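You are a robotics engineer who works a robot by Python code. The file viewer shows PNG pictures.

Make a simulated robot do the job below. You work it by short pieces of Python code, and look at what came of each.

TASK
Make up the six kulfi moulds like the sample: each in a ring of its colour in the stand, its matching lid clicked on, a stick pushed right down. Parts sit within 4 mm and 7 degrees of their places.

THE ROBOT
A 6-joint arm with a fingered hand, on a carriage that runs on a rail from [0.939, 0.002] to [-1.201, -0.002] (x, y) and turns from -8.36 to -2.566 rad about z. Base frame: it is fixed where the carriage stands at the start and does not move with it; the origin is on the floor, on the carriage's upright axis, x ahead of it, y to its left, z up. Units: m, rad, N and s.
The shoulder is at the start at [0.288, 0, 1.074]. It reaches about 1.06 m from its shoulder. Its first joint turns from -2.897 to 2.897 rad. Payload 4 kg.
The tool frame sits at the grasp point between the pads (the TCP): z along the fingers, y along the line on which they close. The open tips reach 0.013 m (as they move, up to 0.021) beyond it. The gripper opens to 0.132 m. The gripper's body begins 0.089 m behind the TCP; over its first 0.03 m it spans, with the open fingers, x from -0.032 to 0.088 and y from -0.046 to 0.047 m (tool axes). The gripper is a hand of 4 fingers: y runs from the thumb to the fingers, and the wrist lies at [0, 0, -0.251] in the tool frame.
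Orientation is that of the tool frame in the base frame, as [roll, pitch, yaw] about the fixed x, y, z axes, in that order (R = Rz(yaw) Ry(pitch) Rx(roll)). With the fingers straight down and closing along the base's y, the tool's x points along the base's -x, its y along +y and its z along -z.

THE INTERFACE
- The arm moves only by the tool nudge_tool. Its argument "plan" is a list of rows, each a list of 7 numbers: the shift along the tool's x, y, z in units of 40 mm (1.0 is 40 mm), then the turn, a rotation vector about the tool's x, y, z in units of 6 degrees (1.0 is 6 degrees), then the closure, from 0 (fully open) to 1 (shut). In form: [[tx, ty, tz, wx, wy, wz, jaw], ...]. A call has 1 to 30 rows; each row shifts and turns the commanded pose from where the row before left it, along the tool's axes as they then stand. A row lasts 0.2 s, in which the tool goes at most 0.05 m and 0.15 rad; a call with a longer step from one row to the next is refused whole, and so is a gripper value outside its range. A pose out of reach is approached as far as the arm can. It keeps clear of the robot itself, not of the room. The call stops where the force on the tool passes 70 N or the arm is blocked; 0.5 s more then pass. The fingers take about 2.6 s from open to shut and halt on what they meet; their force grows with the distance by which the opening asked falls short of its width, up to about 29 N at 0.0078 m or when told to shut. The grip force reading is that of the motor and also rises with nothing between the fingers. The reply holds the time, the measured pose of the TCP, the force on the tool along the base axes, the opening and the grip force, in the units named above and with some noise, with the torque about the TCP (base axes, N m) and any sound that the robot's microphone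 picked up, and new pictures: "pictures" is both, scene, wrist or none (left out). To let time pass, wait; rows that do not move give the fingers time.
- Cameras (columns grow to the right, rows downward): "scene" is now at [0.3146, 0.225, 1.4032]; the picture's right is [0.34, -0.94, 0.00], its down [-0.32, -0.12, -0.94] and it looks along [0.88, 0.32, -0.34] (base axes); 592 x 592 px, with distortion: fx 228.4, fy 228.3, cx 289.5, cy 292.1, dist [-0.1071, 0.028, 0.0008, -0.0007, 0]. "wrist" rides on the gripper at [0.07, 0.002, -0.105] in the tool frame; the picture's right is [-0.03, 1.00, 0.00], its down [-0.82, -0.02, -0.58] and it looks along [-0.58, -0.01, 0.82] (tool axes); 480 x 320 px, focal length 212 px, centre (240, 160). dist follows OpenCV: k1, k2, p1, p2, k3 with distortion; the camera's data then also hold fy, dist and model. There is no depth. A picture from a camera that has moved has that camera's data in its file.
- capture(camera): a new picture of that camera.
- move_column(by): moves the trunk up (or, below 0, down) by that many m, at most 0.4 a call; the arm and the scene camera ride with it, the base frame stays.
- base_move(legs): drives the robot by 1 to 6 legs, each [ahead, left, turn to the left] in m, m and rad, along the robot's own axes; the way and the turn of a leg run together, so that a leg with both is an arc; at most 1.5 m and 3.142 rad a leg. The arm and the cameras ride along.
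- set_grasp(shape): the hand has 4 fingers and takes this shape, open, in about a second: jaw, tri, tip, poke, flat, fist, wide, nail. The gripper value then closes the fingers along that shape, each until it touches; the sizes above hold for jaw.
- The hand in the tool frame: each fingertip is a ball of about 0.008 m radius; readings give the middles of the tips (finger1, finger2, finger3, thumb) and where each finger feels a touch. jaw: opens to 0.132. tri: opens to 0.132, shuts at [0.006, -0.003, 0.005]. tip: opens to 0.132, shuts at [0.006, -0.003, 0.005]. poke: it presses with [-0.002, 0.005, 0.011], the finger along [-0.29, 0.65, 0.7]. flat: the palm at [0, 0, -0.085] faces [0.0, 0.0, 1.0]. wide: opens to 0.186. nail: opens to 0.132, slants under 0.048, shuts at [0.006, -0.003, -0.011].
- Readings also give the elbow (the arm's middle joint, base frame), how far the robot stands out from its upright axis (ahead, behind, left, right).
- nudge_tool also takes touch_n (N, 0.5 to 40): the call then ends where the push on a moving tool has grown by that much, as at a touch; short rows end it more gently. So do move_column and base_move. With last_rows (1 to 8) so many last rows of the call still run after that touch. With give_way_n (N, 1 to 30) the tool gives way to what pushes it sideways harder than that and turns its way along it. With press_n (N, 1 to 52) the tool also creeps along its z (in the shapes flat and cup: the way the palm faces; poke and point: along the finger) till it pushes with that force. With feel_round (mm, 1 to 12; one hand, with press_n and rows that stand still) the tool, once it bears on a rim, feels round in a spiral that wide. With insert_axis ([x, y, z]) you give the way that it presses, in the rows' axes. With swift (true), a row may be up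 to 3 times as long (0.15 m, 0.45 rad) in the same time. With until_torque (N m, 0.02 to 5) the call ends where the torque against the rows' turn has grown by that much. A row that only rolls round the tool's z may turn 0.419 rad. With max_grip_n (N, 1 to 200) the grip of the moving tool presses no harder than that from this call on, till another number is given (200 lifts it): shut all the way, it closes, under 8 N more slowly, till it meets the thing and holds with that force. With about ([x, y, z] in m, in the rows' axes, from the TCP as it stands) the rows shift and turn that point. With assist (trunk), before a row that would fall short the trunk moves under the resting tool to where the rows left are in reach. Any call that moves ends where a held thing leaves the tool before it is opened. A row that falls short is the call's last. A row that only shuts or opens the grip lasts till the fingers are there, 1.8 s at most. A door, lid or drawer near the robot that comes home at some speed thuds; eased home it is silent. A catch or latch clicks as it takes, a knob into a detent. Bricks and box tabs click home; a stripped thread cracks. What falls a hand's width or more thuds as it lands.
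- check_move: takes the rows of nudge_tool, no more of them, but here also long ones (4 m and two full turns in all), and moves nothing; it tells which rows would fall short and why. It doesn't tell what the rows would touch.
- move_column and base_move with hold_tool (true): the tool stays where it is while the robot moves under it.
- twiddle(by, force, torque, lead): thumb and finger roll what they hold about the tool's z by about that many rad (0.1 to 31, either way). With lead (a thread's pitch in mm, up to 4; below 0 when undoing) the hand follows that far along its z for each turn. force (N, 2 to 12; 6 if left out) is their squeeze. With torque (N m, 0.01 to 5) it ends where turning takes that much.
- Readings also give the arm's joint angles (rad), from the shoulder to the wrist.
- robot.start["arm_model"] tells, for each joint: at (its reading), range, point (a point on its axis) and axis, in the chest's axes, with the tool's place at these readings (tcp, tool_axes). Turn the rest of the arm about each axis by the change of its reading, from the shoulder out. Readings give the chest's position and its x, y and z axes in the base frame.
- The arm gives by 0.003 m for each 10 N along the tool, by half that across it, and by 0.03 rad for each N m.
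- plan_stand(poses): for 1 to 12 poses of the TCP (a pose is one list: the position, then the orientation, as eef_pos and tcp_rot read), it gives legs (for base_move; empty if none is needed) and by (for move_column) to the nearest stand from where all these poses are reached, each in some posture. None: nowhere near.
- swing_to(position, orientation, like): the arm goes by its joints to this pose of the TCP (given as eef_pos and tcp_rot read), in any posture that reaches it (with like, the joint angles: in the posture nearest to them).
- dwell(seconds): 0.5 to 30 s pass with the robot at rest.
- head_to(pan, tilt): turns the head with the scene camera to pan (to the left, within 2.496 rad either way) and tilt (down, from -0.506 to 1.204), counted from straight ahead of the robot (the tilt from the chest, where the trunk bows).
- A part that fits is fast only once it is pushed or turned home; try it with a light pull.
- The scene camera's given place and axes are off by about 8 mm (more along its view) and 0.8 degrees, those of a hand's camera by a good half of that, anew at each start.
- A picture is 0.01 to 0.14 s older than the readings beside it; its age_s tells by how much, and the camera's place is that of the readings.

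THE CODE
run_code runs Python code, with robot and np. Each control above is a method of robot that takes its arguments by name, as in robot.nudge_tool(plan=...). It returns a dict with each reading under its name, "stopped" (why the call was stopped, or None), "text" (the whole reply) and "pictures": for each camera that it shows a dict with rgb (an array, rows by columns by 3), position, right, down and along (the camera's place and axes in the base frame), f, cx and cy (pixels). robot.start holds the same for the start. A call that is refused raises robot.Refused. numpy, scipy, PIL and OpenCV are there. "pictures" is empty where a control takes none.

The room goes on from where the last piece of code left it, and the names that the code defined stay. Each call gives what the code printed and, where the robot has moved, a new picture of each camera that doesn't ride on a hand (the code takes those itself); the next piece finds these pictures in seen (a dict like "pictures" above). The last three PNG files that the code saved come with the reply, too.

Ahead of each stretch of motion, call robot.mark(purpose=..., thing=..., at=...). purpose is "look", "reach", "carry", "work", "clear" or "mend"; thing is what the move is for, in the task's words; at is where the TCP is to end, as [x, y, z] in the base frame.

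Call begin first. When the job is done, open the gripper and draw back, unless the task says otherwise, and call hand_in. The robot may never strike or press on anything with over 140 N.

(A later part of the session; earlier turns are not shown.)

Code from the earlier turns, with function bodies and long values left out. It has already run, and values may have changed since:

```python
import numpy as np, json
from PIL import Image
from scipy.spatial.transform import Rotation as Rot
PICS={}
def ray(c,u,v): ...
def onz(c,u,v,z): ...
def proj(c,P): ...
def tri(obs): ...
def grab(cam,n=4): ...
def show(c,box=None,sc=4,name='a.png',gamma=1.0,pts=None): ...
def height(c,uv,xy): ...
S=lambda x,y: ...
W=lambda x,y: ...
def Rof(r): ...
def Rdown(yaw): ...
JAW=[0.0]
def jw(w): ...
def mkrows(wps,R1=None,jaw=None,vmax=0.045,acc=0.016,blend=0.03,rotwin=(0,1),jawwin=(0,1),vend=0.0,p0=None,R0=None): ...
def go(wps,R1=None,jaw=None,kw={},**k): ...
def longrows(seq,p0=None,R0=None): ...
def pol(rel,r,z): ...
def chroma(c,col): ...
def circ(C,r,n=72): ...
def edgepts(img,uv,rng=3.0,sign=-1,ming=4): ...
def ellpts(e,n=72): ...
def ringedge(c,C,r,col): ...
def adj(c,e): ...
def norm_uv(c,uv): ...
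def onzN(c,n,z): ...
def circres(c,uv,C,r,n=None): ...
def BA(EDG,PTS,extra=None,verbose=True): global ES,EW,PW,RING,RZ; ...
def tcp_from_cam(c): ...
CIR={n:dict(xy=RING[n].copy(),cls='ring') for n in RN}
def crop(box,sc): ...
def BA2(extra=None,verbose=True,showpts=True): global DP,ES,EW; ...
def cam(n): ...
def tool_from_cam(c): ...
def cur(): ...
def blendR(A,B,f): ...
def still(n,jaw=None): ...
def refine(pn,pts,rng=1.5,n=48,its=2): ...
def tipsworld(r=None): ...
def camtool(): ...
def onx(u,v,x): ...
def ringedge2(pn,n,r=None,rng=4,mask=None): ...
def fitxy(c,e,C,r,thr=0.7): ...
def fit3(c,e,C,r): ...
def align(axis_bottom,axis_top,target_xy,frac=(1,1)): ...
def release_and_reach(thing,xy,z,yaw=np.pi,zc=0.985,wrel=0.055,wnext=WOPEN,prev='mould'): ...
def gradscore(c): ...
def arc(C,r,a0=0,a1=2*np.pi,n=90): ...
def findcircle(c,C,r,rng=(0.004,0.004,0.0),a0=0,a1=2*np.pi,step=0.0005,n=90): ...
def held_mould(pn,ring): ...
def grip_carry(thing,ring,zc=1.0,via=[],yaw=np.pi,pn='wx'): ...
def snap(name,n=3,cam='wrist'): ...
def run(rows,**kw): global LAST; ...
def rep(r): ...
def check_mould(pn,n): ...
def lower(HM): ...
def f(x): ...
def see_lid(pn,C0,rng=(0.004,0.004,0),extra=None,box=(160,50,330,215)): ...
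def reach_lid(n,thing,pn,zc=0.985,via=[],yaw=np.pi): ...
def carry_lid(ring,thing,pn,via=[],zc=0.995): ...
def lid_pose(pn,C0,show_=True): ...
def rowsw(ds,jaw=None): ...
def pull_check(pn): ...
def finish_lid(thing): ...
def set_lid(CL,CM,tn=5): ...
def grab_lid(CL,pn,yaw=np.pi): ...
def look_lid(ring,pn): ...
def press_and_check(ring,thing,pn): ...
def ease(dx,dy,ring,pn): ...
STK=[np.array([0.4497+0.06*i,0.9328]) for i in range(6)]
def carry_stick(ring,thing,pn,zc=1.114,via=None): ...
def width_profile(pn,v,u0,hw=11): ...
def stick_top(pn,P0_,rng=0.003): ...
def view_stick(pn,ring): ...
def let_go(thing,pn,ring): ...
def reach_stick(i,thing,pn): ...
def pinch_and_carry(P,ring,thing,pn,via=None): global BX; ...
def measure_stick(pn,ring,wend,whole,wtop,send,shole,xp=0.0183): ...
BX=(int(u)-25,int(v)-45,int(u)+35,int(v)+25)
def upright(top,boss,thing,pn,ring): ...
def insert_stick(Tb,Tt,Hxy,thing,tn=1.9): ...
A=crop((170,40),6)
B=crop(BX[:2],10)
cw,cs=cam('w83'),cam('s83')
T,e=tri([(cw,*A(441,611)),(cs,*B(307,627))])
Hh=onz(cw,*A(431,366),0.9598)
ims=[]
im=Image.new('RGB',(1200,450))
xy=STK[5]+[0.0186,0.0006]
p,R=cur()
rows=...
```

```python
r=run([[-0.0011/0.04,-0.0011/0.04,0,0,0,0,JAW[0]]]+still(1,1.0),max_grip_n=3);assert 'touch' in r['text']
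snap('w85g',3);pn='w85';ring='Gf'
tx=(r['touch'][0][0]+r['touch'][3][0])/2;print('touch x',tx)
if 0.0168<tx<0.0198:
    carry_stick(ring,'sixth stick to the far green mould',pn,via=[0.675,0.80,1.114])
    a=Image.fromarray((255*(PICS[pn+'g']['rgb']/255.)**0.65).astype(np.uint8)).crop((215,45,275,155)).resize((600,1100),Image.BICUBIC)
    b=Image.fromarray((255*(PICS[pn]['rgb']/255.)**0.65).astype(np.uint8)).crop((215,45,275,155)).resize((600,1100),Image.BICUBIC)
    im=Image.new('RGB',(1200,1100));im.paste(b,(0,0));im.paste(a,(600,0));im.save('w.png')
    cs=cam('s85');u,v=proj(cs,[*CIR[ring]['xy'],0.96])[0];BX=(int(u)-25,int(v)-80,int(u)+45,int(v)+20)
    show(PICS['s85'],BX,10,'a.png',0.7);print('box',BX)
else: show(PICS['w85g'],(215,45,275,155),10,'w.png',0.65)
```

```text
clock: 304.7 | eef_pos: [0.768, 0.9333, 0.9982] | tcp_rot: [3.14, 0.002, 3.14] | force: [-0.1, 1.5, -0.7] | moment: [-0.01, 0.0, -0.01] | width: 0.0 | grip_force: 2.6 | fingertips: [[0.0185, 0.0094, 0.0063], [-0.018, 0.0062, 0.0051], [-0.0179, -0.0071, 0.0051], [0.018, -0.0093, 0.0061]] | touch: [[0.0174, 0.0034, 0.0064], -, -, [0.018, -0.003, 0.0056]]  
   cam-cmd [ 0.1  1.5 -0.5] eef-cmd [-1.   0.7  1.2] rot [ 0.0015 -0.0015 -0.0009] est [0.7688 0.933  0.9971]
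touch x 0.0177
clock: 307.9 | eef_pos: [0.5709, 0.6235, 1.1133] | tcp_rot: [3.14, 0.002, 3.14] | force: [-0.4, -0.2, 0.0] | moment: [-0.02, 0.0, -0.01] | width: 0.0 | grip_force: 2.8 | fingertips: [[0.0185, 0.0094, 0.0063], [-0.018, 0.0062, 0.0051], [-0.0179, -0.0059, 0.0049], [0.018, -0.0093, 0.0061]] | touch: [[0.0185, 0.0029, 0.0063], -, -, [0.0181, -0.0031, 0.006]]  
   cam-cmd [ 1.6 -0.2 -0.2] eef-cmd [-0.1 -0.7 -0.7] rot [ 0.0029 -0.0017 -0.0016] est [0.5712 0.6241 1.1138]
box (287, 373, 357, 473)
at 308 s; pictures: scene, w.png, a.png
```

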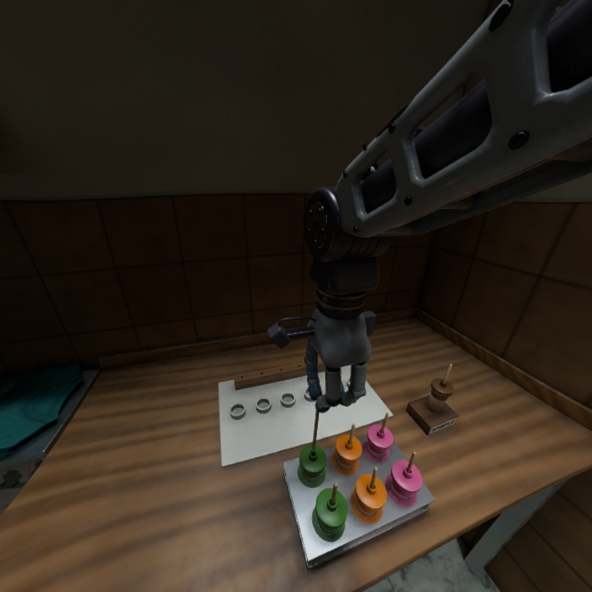

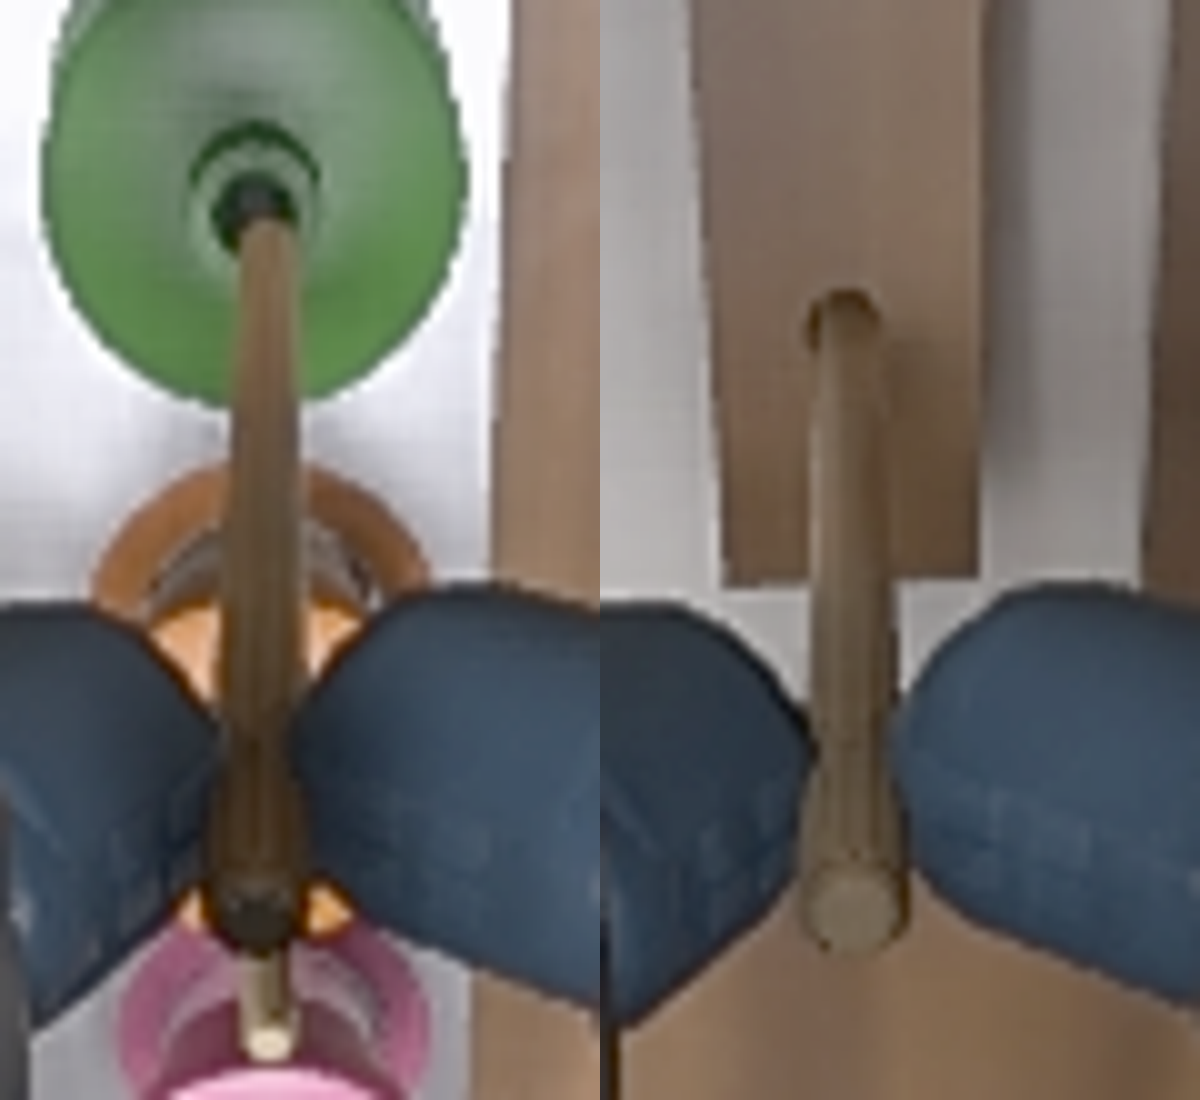

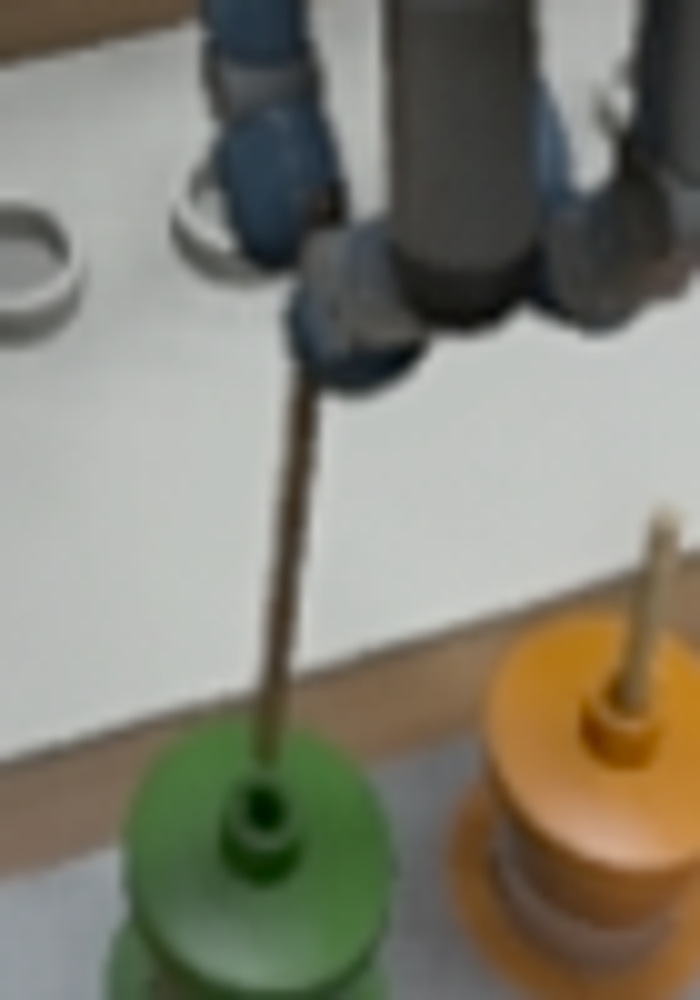

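```python
Tb,Tt,H=measure_stick('w85','Gf',(270,243),(252,211),(256,906),(264,758),(264,812),0.0184)
print(Tb,Tt,H)
```

```text
hole tri [0.5518 0.6246 0.9603] [array([-0.1,  0.7]), array([-0.4,  0.1])]
hole [0.5512 0.6247 0.9598] lid [0.5516 0.6251 0.9465] 10.8
end tri [0.5519 0.6265 0.9748] [array([-0. ,  0.4]), array([-0.2,  0.1])] in tool [0.0194 0.0022 0.1391]
top [0.5528 0.6238 1.1221] [ 0.0184 -0.0003 -0.0083] end by length [0.5519 0.6265 0.9731] lean [ 0.3727 -1.0518]
[0.5519 0.6265 0.9731] [0.5528 0.6238 1.1221] [0.5513 0.6248]
at 308 s; pictures: none, as the robot has not moved
```

```python
Tb,Tt,H=measure_stick('w85','Gf',(270,243),(252,211),(256,906),(264,758),(264,812),0.0191)
z=insert_stick(Tb,Tt,H+[0.0002,0],'sixth stick into the far green mould',tn=1.8)
view_stick('w86','Gf');snap('s86',3,'scene');show(PICS['s86'],BX,10,'a.png',0.7)
```

```text
hole tri [0.5518 0.6246 0.9603] [array([-0.1,  0.7]), array([-0.4,  0.1])]
hole [0.5512 0.6247 0.9598] lid [0.5516 0.6251 0.9465] 10.8
end tri [0.5519 0.6265 0.9748] [array([-0. ,  0.4]), array([-0.2,  0.1])] in tool [0.0194 0.0022 0.1391]
top [0.5521 0.6238 1.1234] [ 0.0191 -0.0003 -0.0096] end by length [0.5516 0.6265 0.9744] lean [ 0.2071 -1.0445]
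clock: 310.0 | eef_pos: [0.5713, 0.625, 1.1004] | tcp_rot: [-3.12, 0.004, 3.14] | force: [-0.3, 0.5, -0.8] | moment: [0.0, 0.04, 0.0] | width: 0.0 | grip_force: 3.1 | fingertips: [[0.0177, 0.0095, 0.0062], [-0.018, 0.0062, 0.0051], [-0.0179, -0.0059, 0.0049], [0.0177, -0.0081, 0.0045]] | touch: [[0.0184, 0.0038, 0.0059], -, -, [0.0187, -0.0024, 0.0058]] | STOPPED: stopped in row 8: the force on the tool changed by as much as was asked
   cam-cmd [-0.   0.1 -0.8] eef-cmd [0.7 0.1 0.8] rot [-0.005   0.0006 -0.0011] est [0.5708 0.6249 1.0996]
end z 0.9600249204966397 top z 1.109116516194008
lid [0.5518 0.6254 0.9465] 10.8
at 310 s; pictures: scene, w.png, a.png
```

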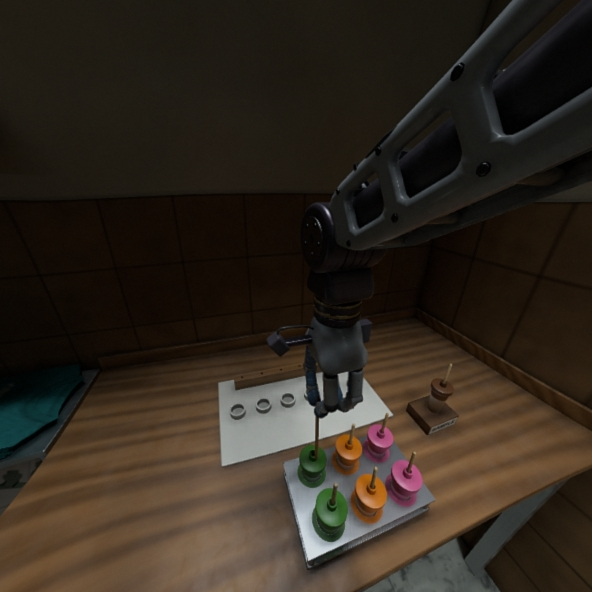

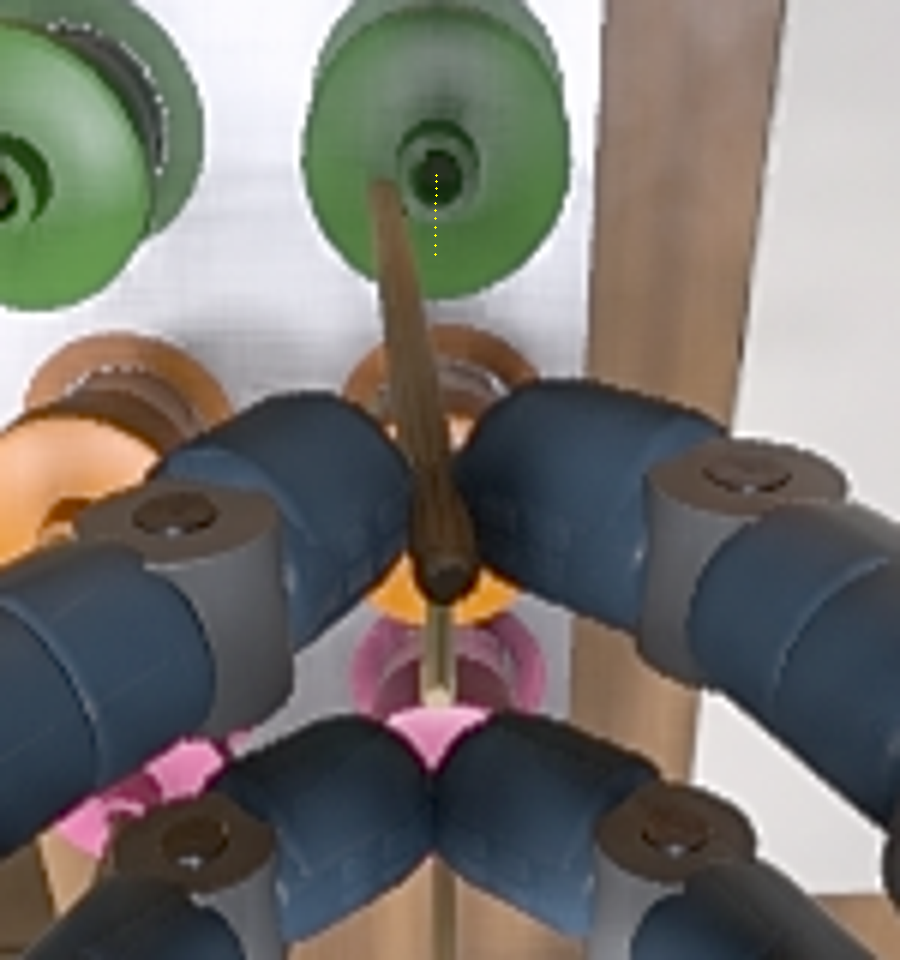

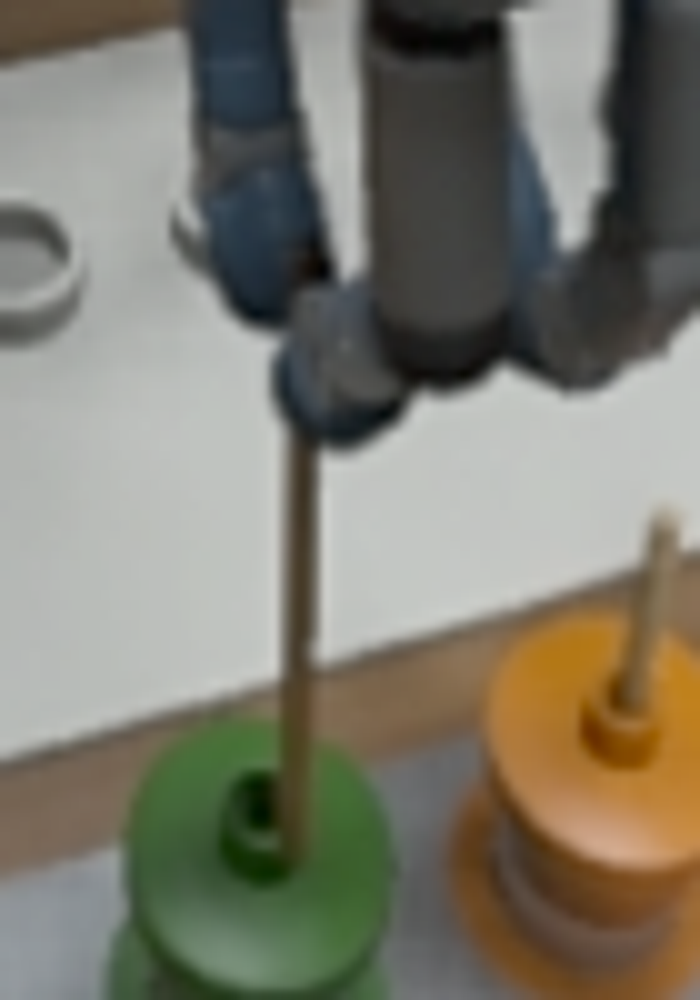

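```python
snap('w86',5);snap('s86',5,'scene')
show(PICS['w86'],(215,45,275,155),10,'w.png',0.65);show(PICS['s86'],BX,10,'a.png',0.55)
A=crop((170,40),6);B=crop(BX[:2],10);cw,cs=cam('w86'),cam('s86')
print(tri([(cw,*A(386,195)),(cs,*B(292,858))]),onz(cw,*A(437,175),0.9598),cur())
```

```text
(array([0.5549, 0.6161, 0.9582]), [array([ 0. , -0.2]), array([ 0.1, -0. ])]) [0.5515 0.6255 0.9598] (array([0.5708, 0.6249, 1.0996]), array([[-1.    ,  0.001 ,  0.004 ],
       [ 0.0009,  0.9998, -0.0189],
       [-0.004 , -0.0189, -0.9998]]))
at 310 s; pictures: w.png, a.png
```

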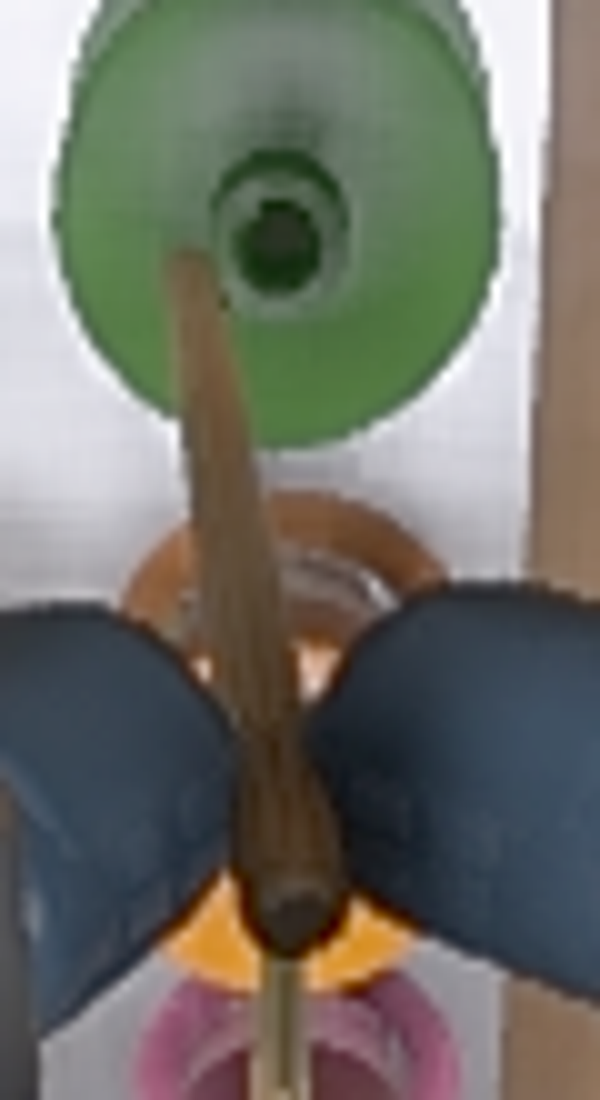

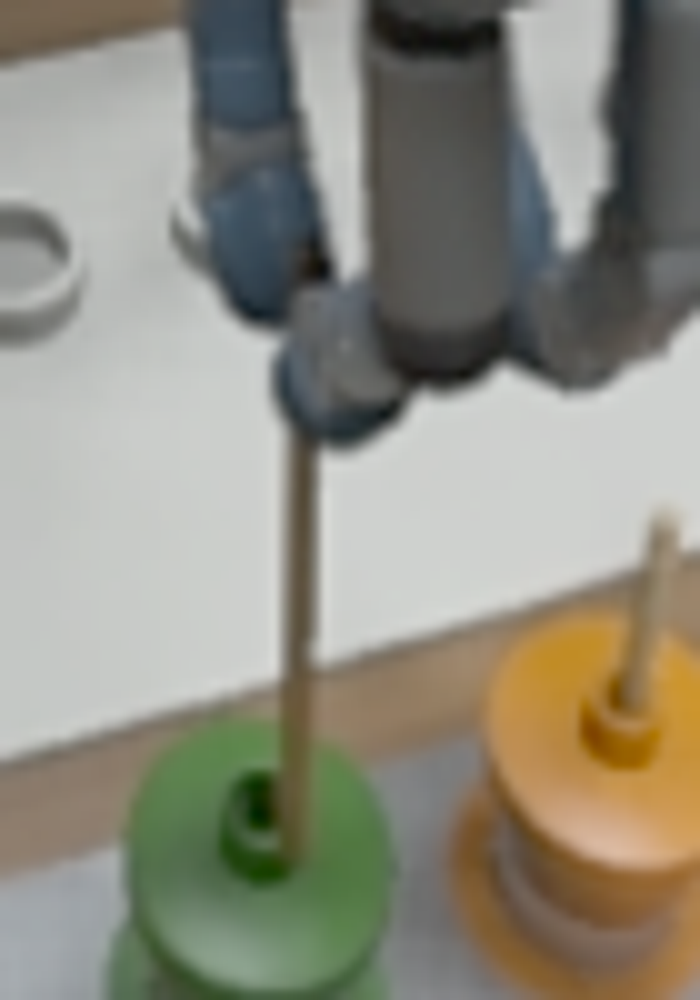

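```python
p,R=cur();robot.mark(purpose='mend',thing='sixth stick clear of the far green lid',at=[p[0],p[1],p[2]+0.010])
run(rowsw([[0,0,0.004],[0,0,0.004],[0,0,0.002]]))
snap('w87',5);snap('s87',5,'scene')
show(PICS['w87'],(215,45,275,155),10,'w.png',0.65);show(PICS['s87'],BX,10,'a.png',0.55)
```

```text
clock: 310.8 | eef_pos: [0.5691, 0.6245, 1.1101] | tcp_rot: [-3.121, 0.002, 3.139] | force: [-0.6, -0.7, -1.0] | moment: [0.03, 0.0, 0.01] | width: 0.0 | grip_force: 2.5 | fingertips: [[0.0177, 0.0095, 0.0062], [-0.018, 0.0062, 0.0051], [-0.0179, -0.0059, 0.0049], [0.0177, -0.0081, 0.0045]] | touch: [[0.018, 0.0047, 0.0056], -, -, [0.0182, -0.0017, 0.006]]  
   cam-cmd [-0.3 -0.3  0.9] eef-cmd [-1.7 -0.4  0.5] rot [-0.0011  0.0013 -0.0011] est [0.5704 0.6248 1.1098]
at 311 s; pictures: scene, w.png, a.png
```

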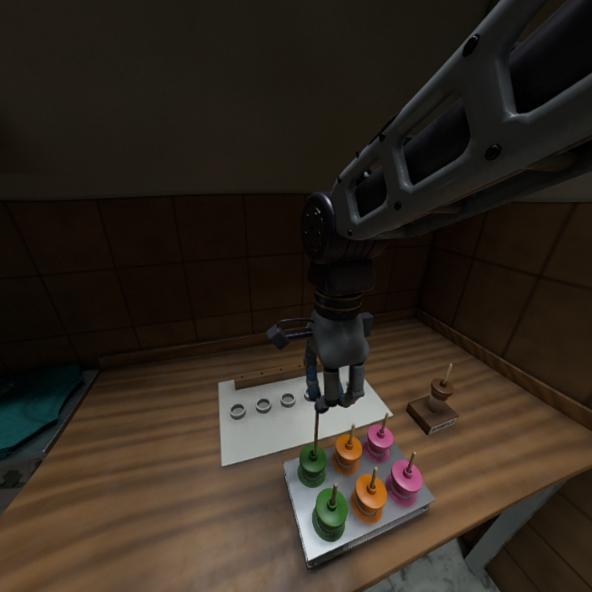

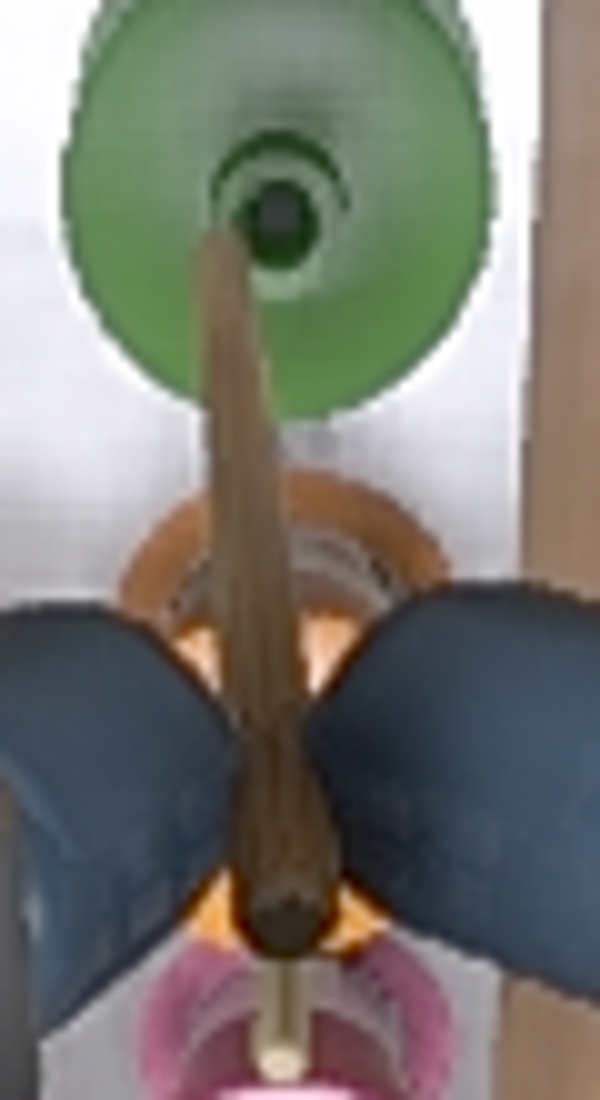

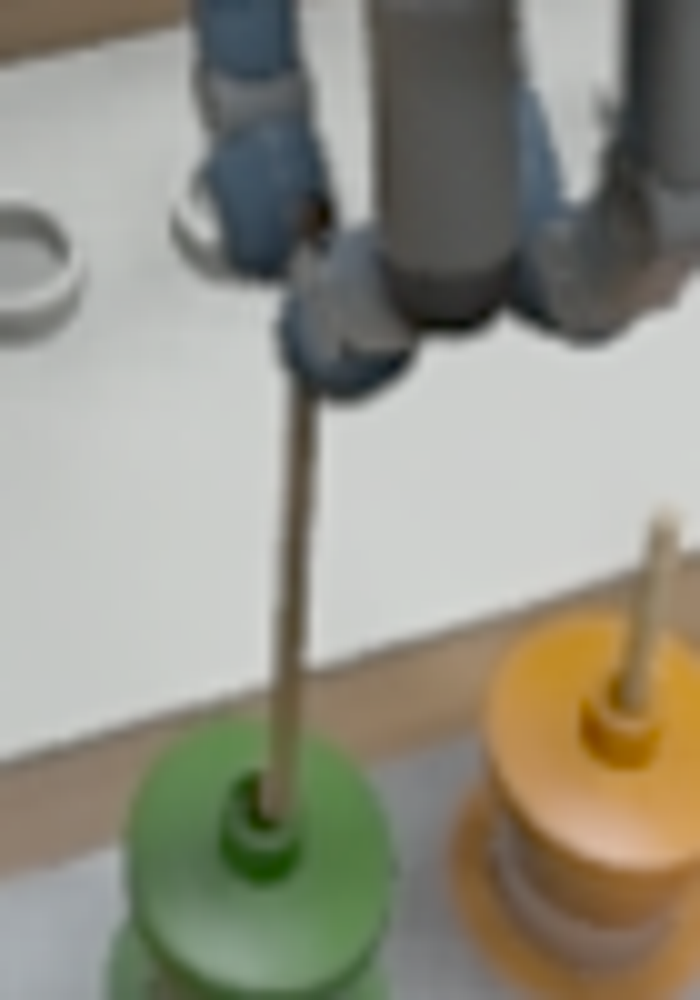

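```python
Tb,Tt,H=measure_stick('w87','Gf',(224,250),(275,222),(288,916),(276,812),(264,812),0.0187)
print(Tb,Tt,H)
```

```text
hole tri [0.5519 0.6248 0.9596] [array([-0.1,  0.7]), array([-0.4,  0.1])]
hole [0.5512 0.6249 0.9598] lid [0.5514 0.6255 0.9465] 10.8
end tri [0.5521 0.6194 0.969 ] [array([-0. ,  0.1]), array([-0.,  0.])] in tool [ 0.0188 -0.0027  0.1408]
top [0.5517 0.6264 1.1197] [ 0.0187  0.0013 -0.01  ] end by length [0.5517 0.6194 0.9707] lean [-0.0039  2.6575]
[0.5517 0.6194 0.9707] [0.5517 0.6264 1.1197] [0.5513 0.6251]
at 311 s; pictures: none, as the robot has not moved
```

```python
p,R=cur();d=(Tt-Tb)/np.linalg.norm(Tt-Tb)
Q=Rot.from_rotvec(np.cross(d,[0,0,1])).as_matrix();b=p+Q@(Tb+[0.0001,0,0]-p)
xy=p[:2]+np.array([0.5515,0.6250])-b[:2]
robot.mark(purpose='mend',thing='sixth stick over the far green lid hole',at=[*xy,p[2]-0.004])
rows=mkrows([[*xy,p[2]-0.004]],Q@R,vmax=0.0015,acc=0.002);print(len(rows))
run(rows)
snap('w88',5);snap('s88',5,'scene')
show(PICS['w88'],(215,45,275,155),10,'w.png',0.65);show(PICS['s88'],BX,10,'a.png',0.55)
```

```text
4
clock: 311.9 | eef_pos: [0.5693, 0.6238, 1.1054] | tcp_rot: [3.117, 0.0, 3.139] | force: [-0.5, -0.1, -0.2] | moment: [0.02, -0.02, 0.02] | width: 0.0 | grip_force: 3.3 | fingertips: [[0.0177, 0.0095, 0.0062], [-0.018, 0.0062, 0.0051], [-0.0179, -0.0059, 0.0049], [0.0177, -0.0081, 0.0045]] | touch: [[0.0183, 0.0038, 0.0063], -, -, [0.0179, -0.0021, 0.0061]]  
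   cam-cmd [ 0.9 -0.4 -0. ] eef-cmd [-0.8 -0.1 -0.4] rot [-0.0022  0.0033 -0.0011] est [0.5701 0.6238 1.1057]
at 312 s; pictures: scene, w.png, a.png
```

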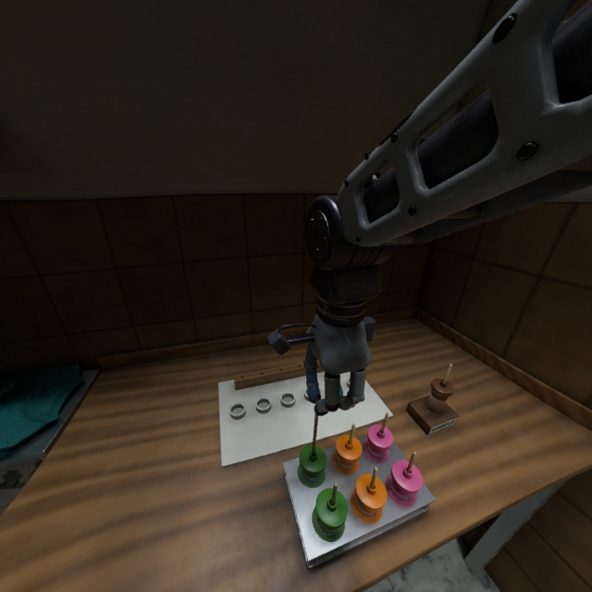

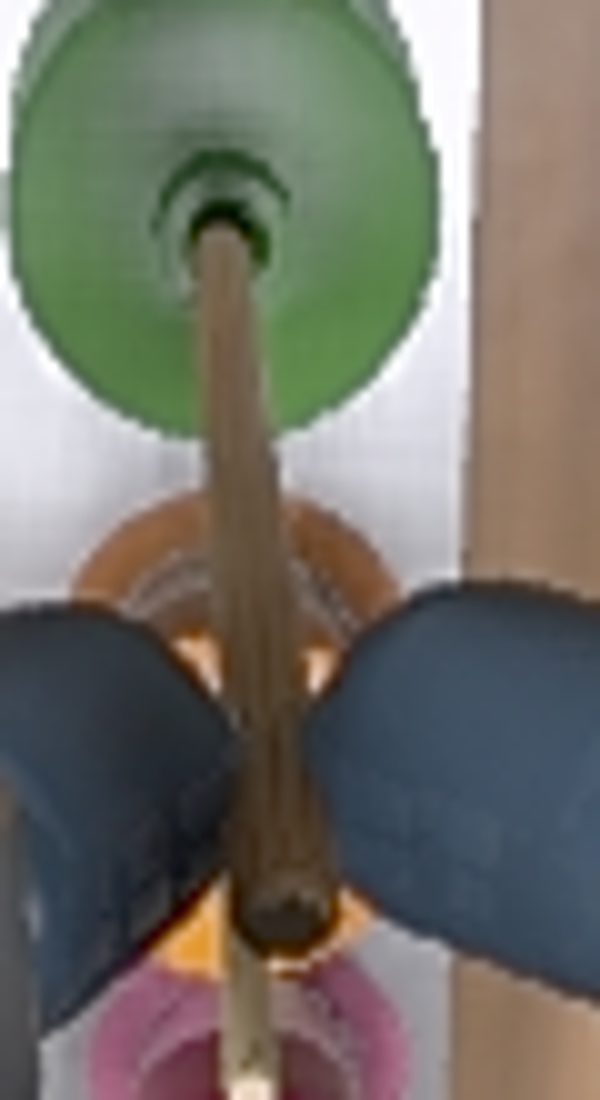

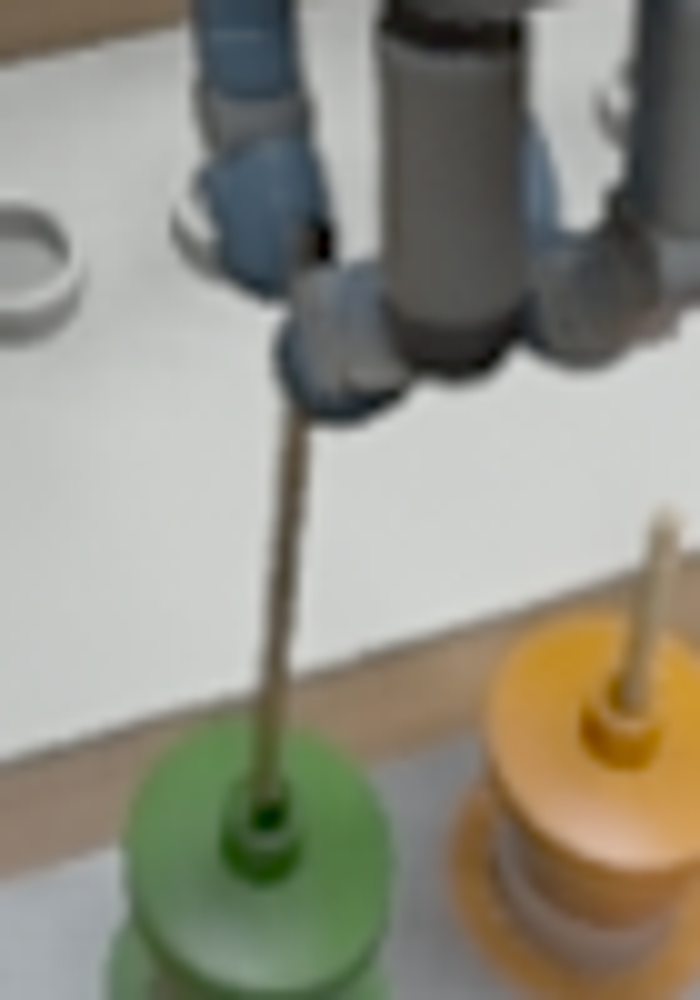

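```python
Tb,Tt,H=measure_stick('w88','Gf',(223,247),(227,240),(288,914),(264,793),(264,812),0.0187)
p,R=cur();dxy=np.clip(H-Tb[:2],-0.001,0.001)*0.7;print(dxy)
robot.mark(purpose='work',thing='sixth stick into the far green mould',at=[p[0],p[1],1.004])
left=p[2]-0.011-1.0125
ds=[[dxy[0],dxy[1],-0.002]]+[[0,0,-s] for s in [0.002,0.002,0.002,0.003]+[left/3]*3+[0.003,0.002]+[0.001]*8]
r=run(rowsw(ds),touch_n=1.8)
view_stick('w89','Gf');snap('s89',3,'scene');show(PICS['s89'],BX,10,'a.png',0.7)
```

```text
hole tri [0.5523 0.6252 0.959 ] [array([-0. ,  0.4]), array([-0.2,  0.1])]
hole [0.5516 0.6253 0.9598] lid [0.5521 0.6253 0.9465] 10.6
end tri [0.5515 0.6247 0.9665] [array([-0. ,  0.5]), array([-0.3,  0.1])] in tool [ 0.019  -0.0028  0.1391]
top [0.5514 0.6249 1.1155] [ 0.0187  0.0013 -0.0098] end by length [0.5509 0.6247 0.9665] lean [0.1815 0.0851]
[0.0006 0.0004]
clock: 318.3 | eef_pos: [0.5704, 0.6232, 1.0053] | tcp_rot: [3.119, -0.002, 3.139] | force: [0.0, -0.2, 1.5] | moment: [0.0, 0.02, 0.0] | width: 0.0002 | grip_force: 3.3 | fingertips: [[0.0184, 0.0085, 0.0058], [-0.018, 0.0062, 0.0051], [-0.0179, -0.0059, 0.0049], [0.0175, -0.0094, 0.0052]] | touch: [[0.0178, 0.003, 0.0067], -, -, [0.0179, -0.0028, 0.0058]] | STOPPED: stopped in row 16: the force on the tool changed by as much as was asked
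   cam-cmd [ 0.2 -0.5 -0.7] eef-cmd [-0.3 -1.   0.7] rot [-0.0021  0.0041  0.0001] est [0.5707 0.624  1.0046]
lid [0.5516 0.625  0.9465] 9.3
at 318 s; pictures: scene, w.png, a.png
```

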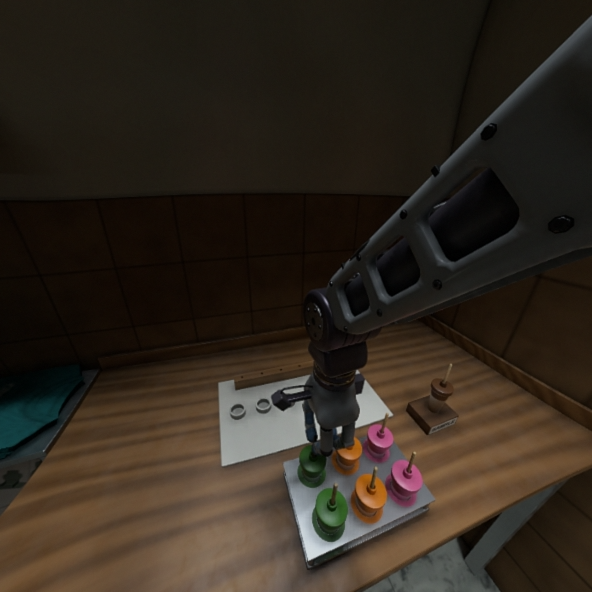

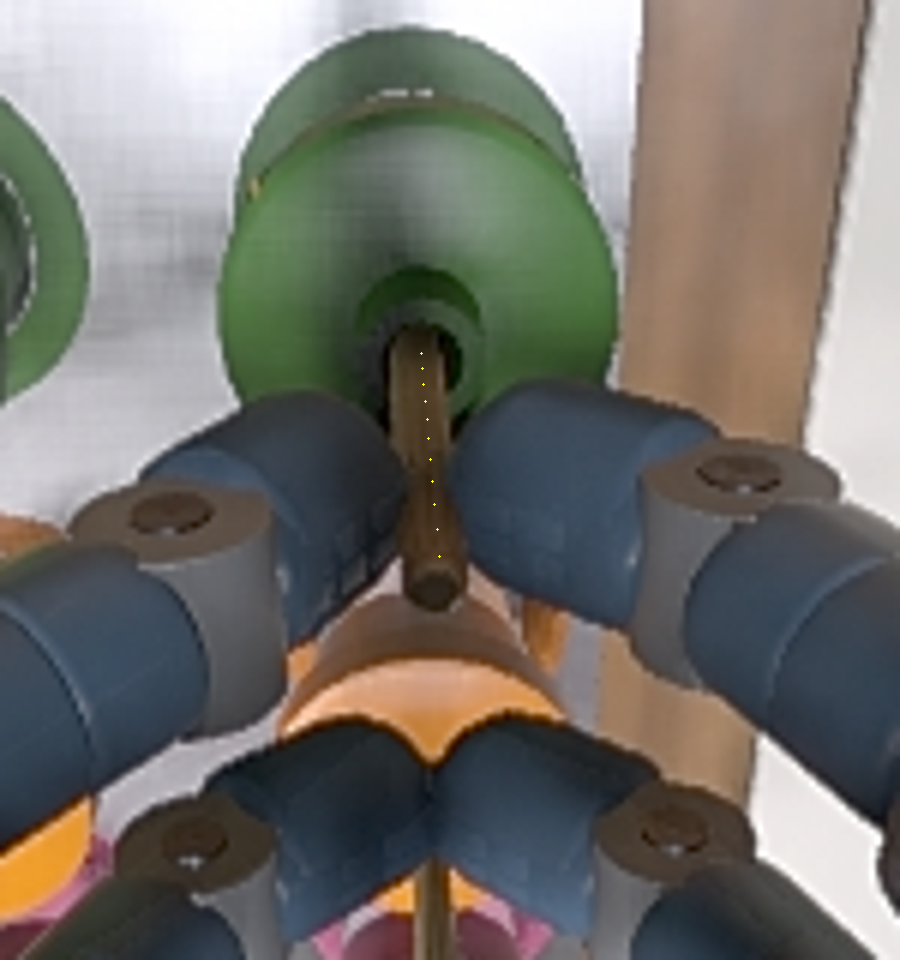

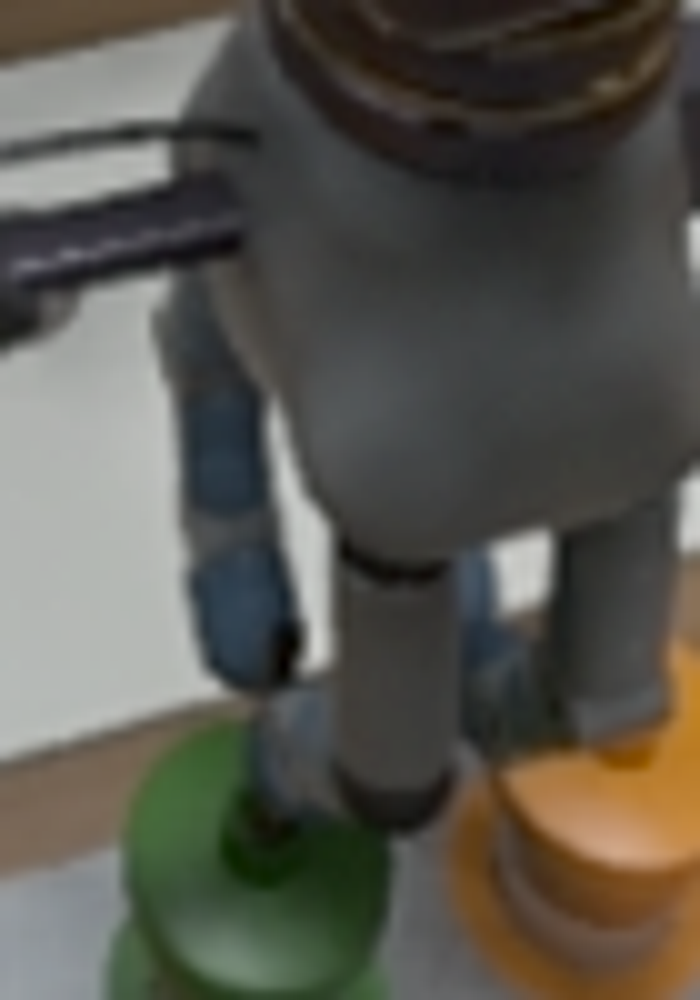

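```python
let_go('sixth stick','w90','Gf');snap('s90',4,'scene');show(PICS['w90'],(120,0,360,320),4,'a.png',0.7)
```

```text
clock: 319.8 | eef_pos: [0.5704, 0.6232, 1.005] | tcp_rot: [3.119, 0.0, 3.139] | force: [-0.1, -0.3, 0.2] | mean force: [0.07, -0.02, 0.55] | moment: [0.05, -0.03, 0.03] | width: 0.0215 | grip_force: 0.0 | fingertips: [[0.0177, 0.0191, 0.0054], [-0.0175, 0.0187, 0.0048], [-0.0182, -0.0193, 0.0057], [0.0178, -0.019, 0.0063]]  
   cam-cmd [ 0.2 -0.2 -1. ] eef-cmd [-0.3 -0.8  0.4] rot [-0.0014  0.0012  0.0001] est [0.5707 0.6239 1.0046]
lid [0.5516 0.625  0.9465] 9.1
at 320 s; pictures: scene, w.png, b.png, a.png
```

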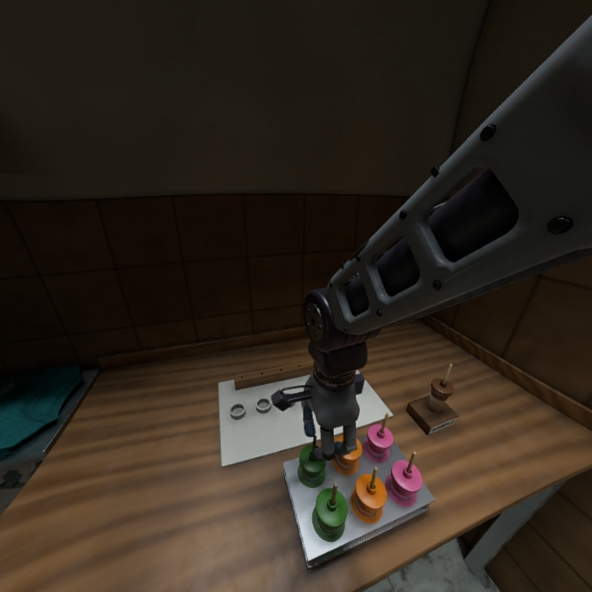

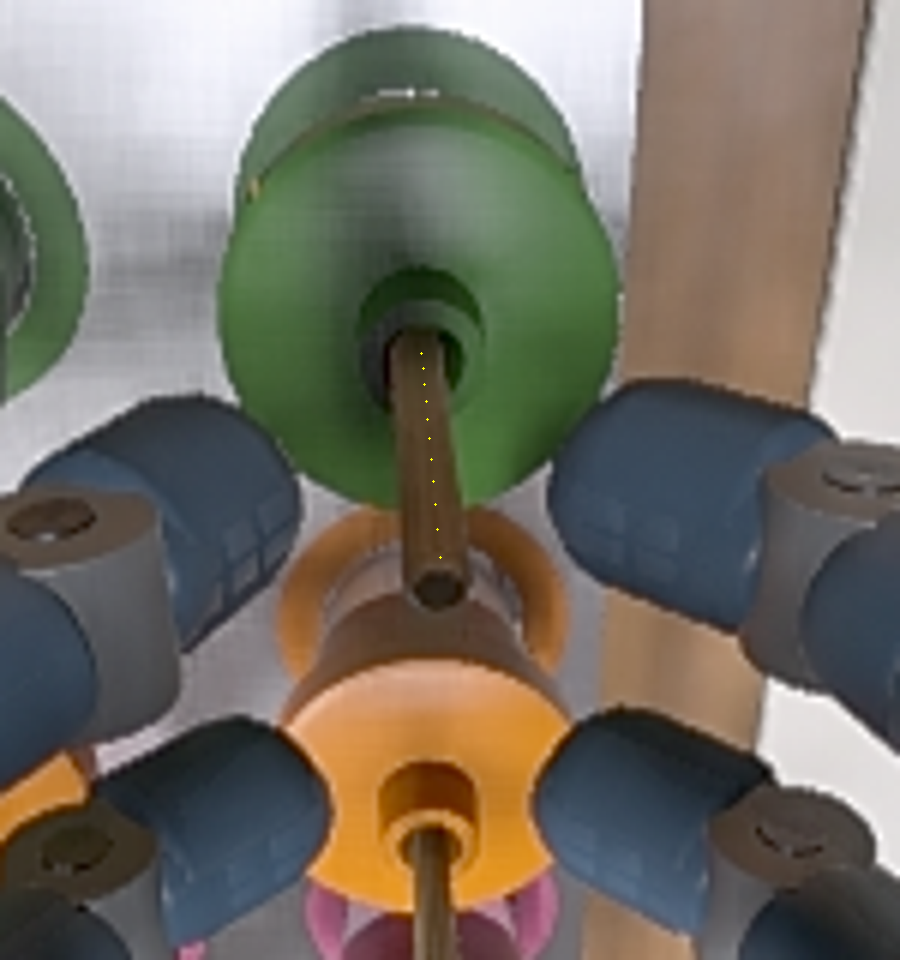

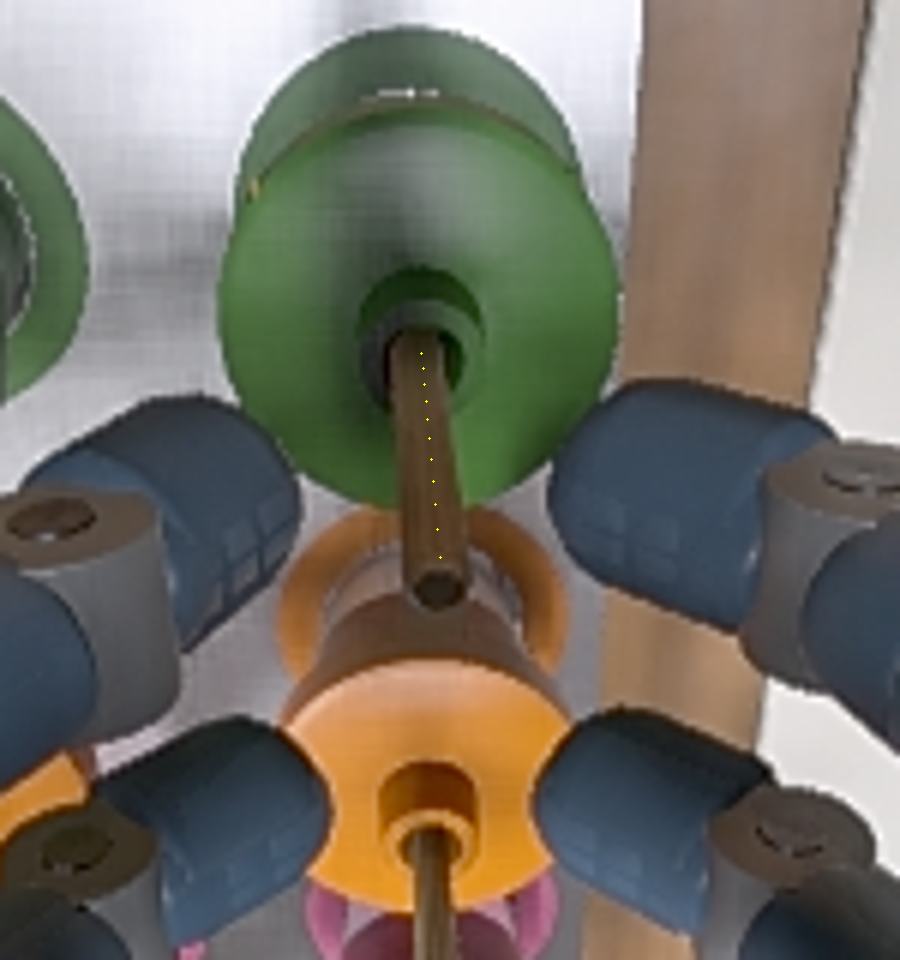

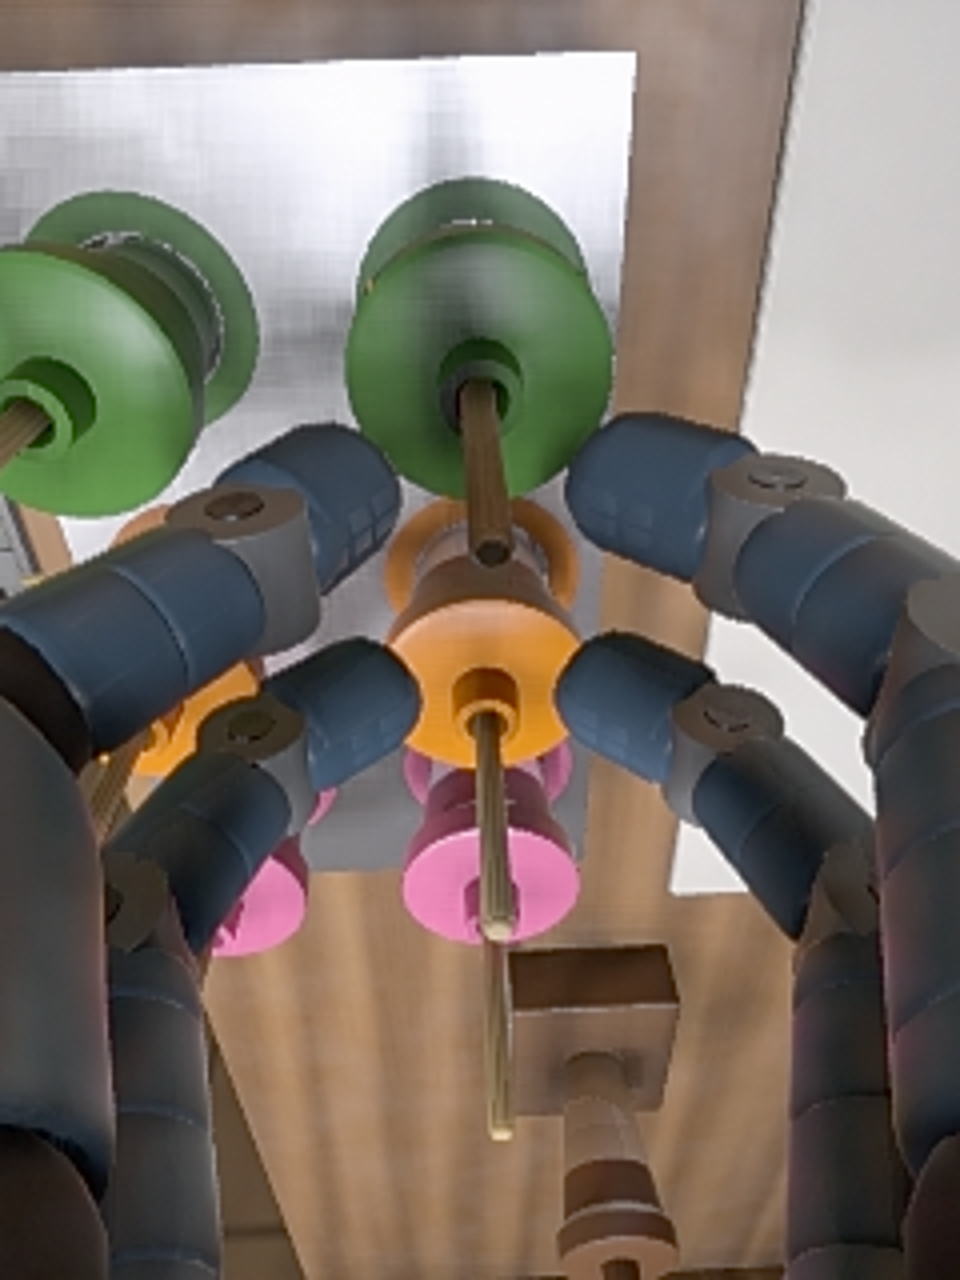

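```python
p,R=cur();end=[p[0],p[1],1.17]
robot.mark(purpose='clear',thing='the finished kulfi moulds',at=end)
rows=mkrows([end],Rdown(np.pi),0.0,vmax=0.03,acc=0.01,rotwin=(0.3,1),jawwin=(0.3,1))
t=robot.check_move(plan=rows)['text'].split('\n')[0];print(t,len(rows));assert t.startswith('every')
run(rows+still(1,0.0))
snap('w91',6);snap('s91',8,'scene')
show(PICS['w91'],(100,0,340,320),4,'w.png',0.7);show(PICS['s91'],(275,350,475,575),6,'a.png',0.65)
```

```text
every row is in reach 9
clock: 322.3 | eef_pos: [0.5706, 0.624, 1.1703] | tcp_rot: [3.138, 0.0, 3.139] | force: [0.3, -0.8, 0.2] | moment: [0.04, 0.0, -0.01] | width: 0.0753 | grip_force: 0.1 | fingertips: [[0.0175, 0.045, 0.0062], [-0.0182, 0.0451, 0.0057], [-0.0179, -0.046, 0.0049], [0.0184, -0.0445, 0.0063]]  
   cam-cmd [0.6 0.7 0.2] eef-cmd [-0.1  0.1  0.3] rot [ 0.0033  0.0007 -0.0013] est [0.5708 0.624  1.1701]
at 323 s; pictures: scene, w.png, a.png
```

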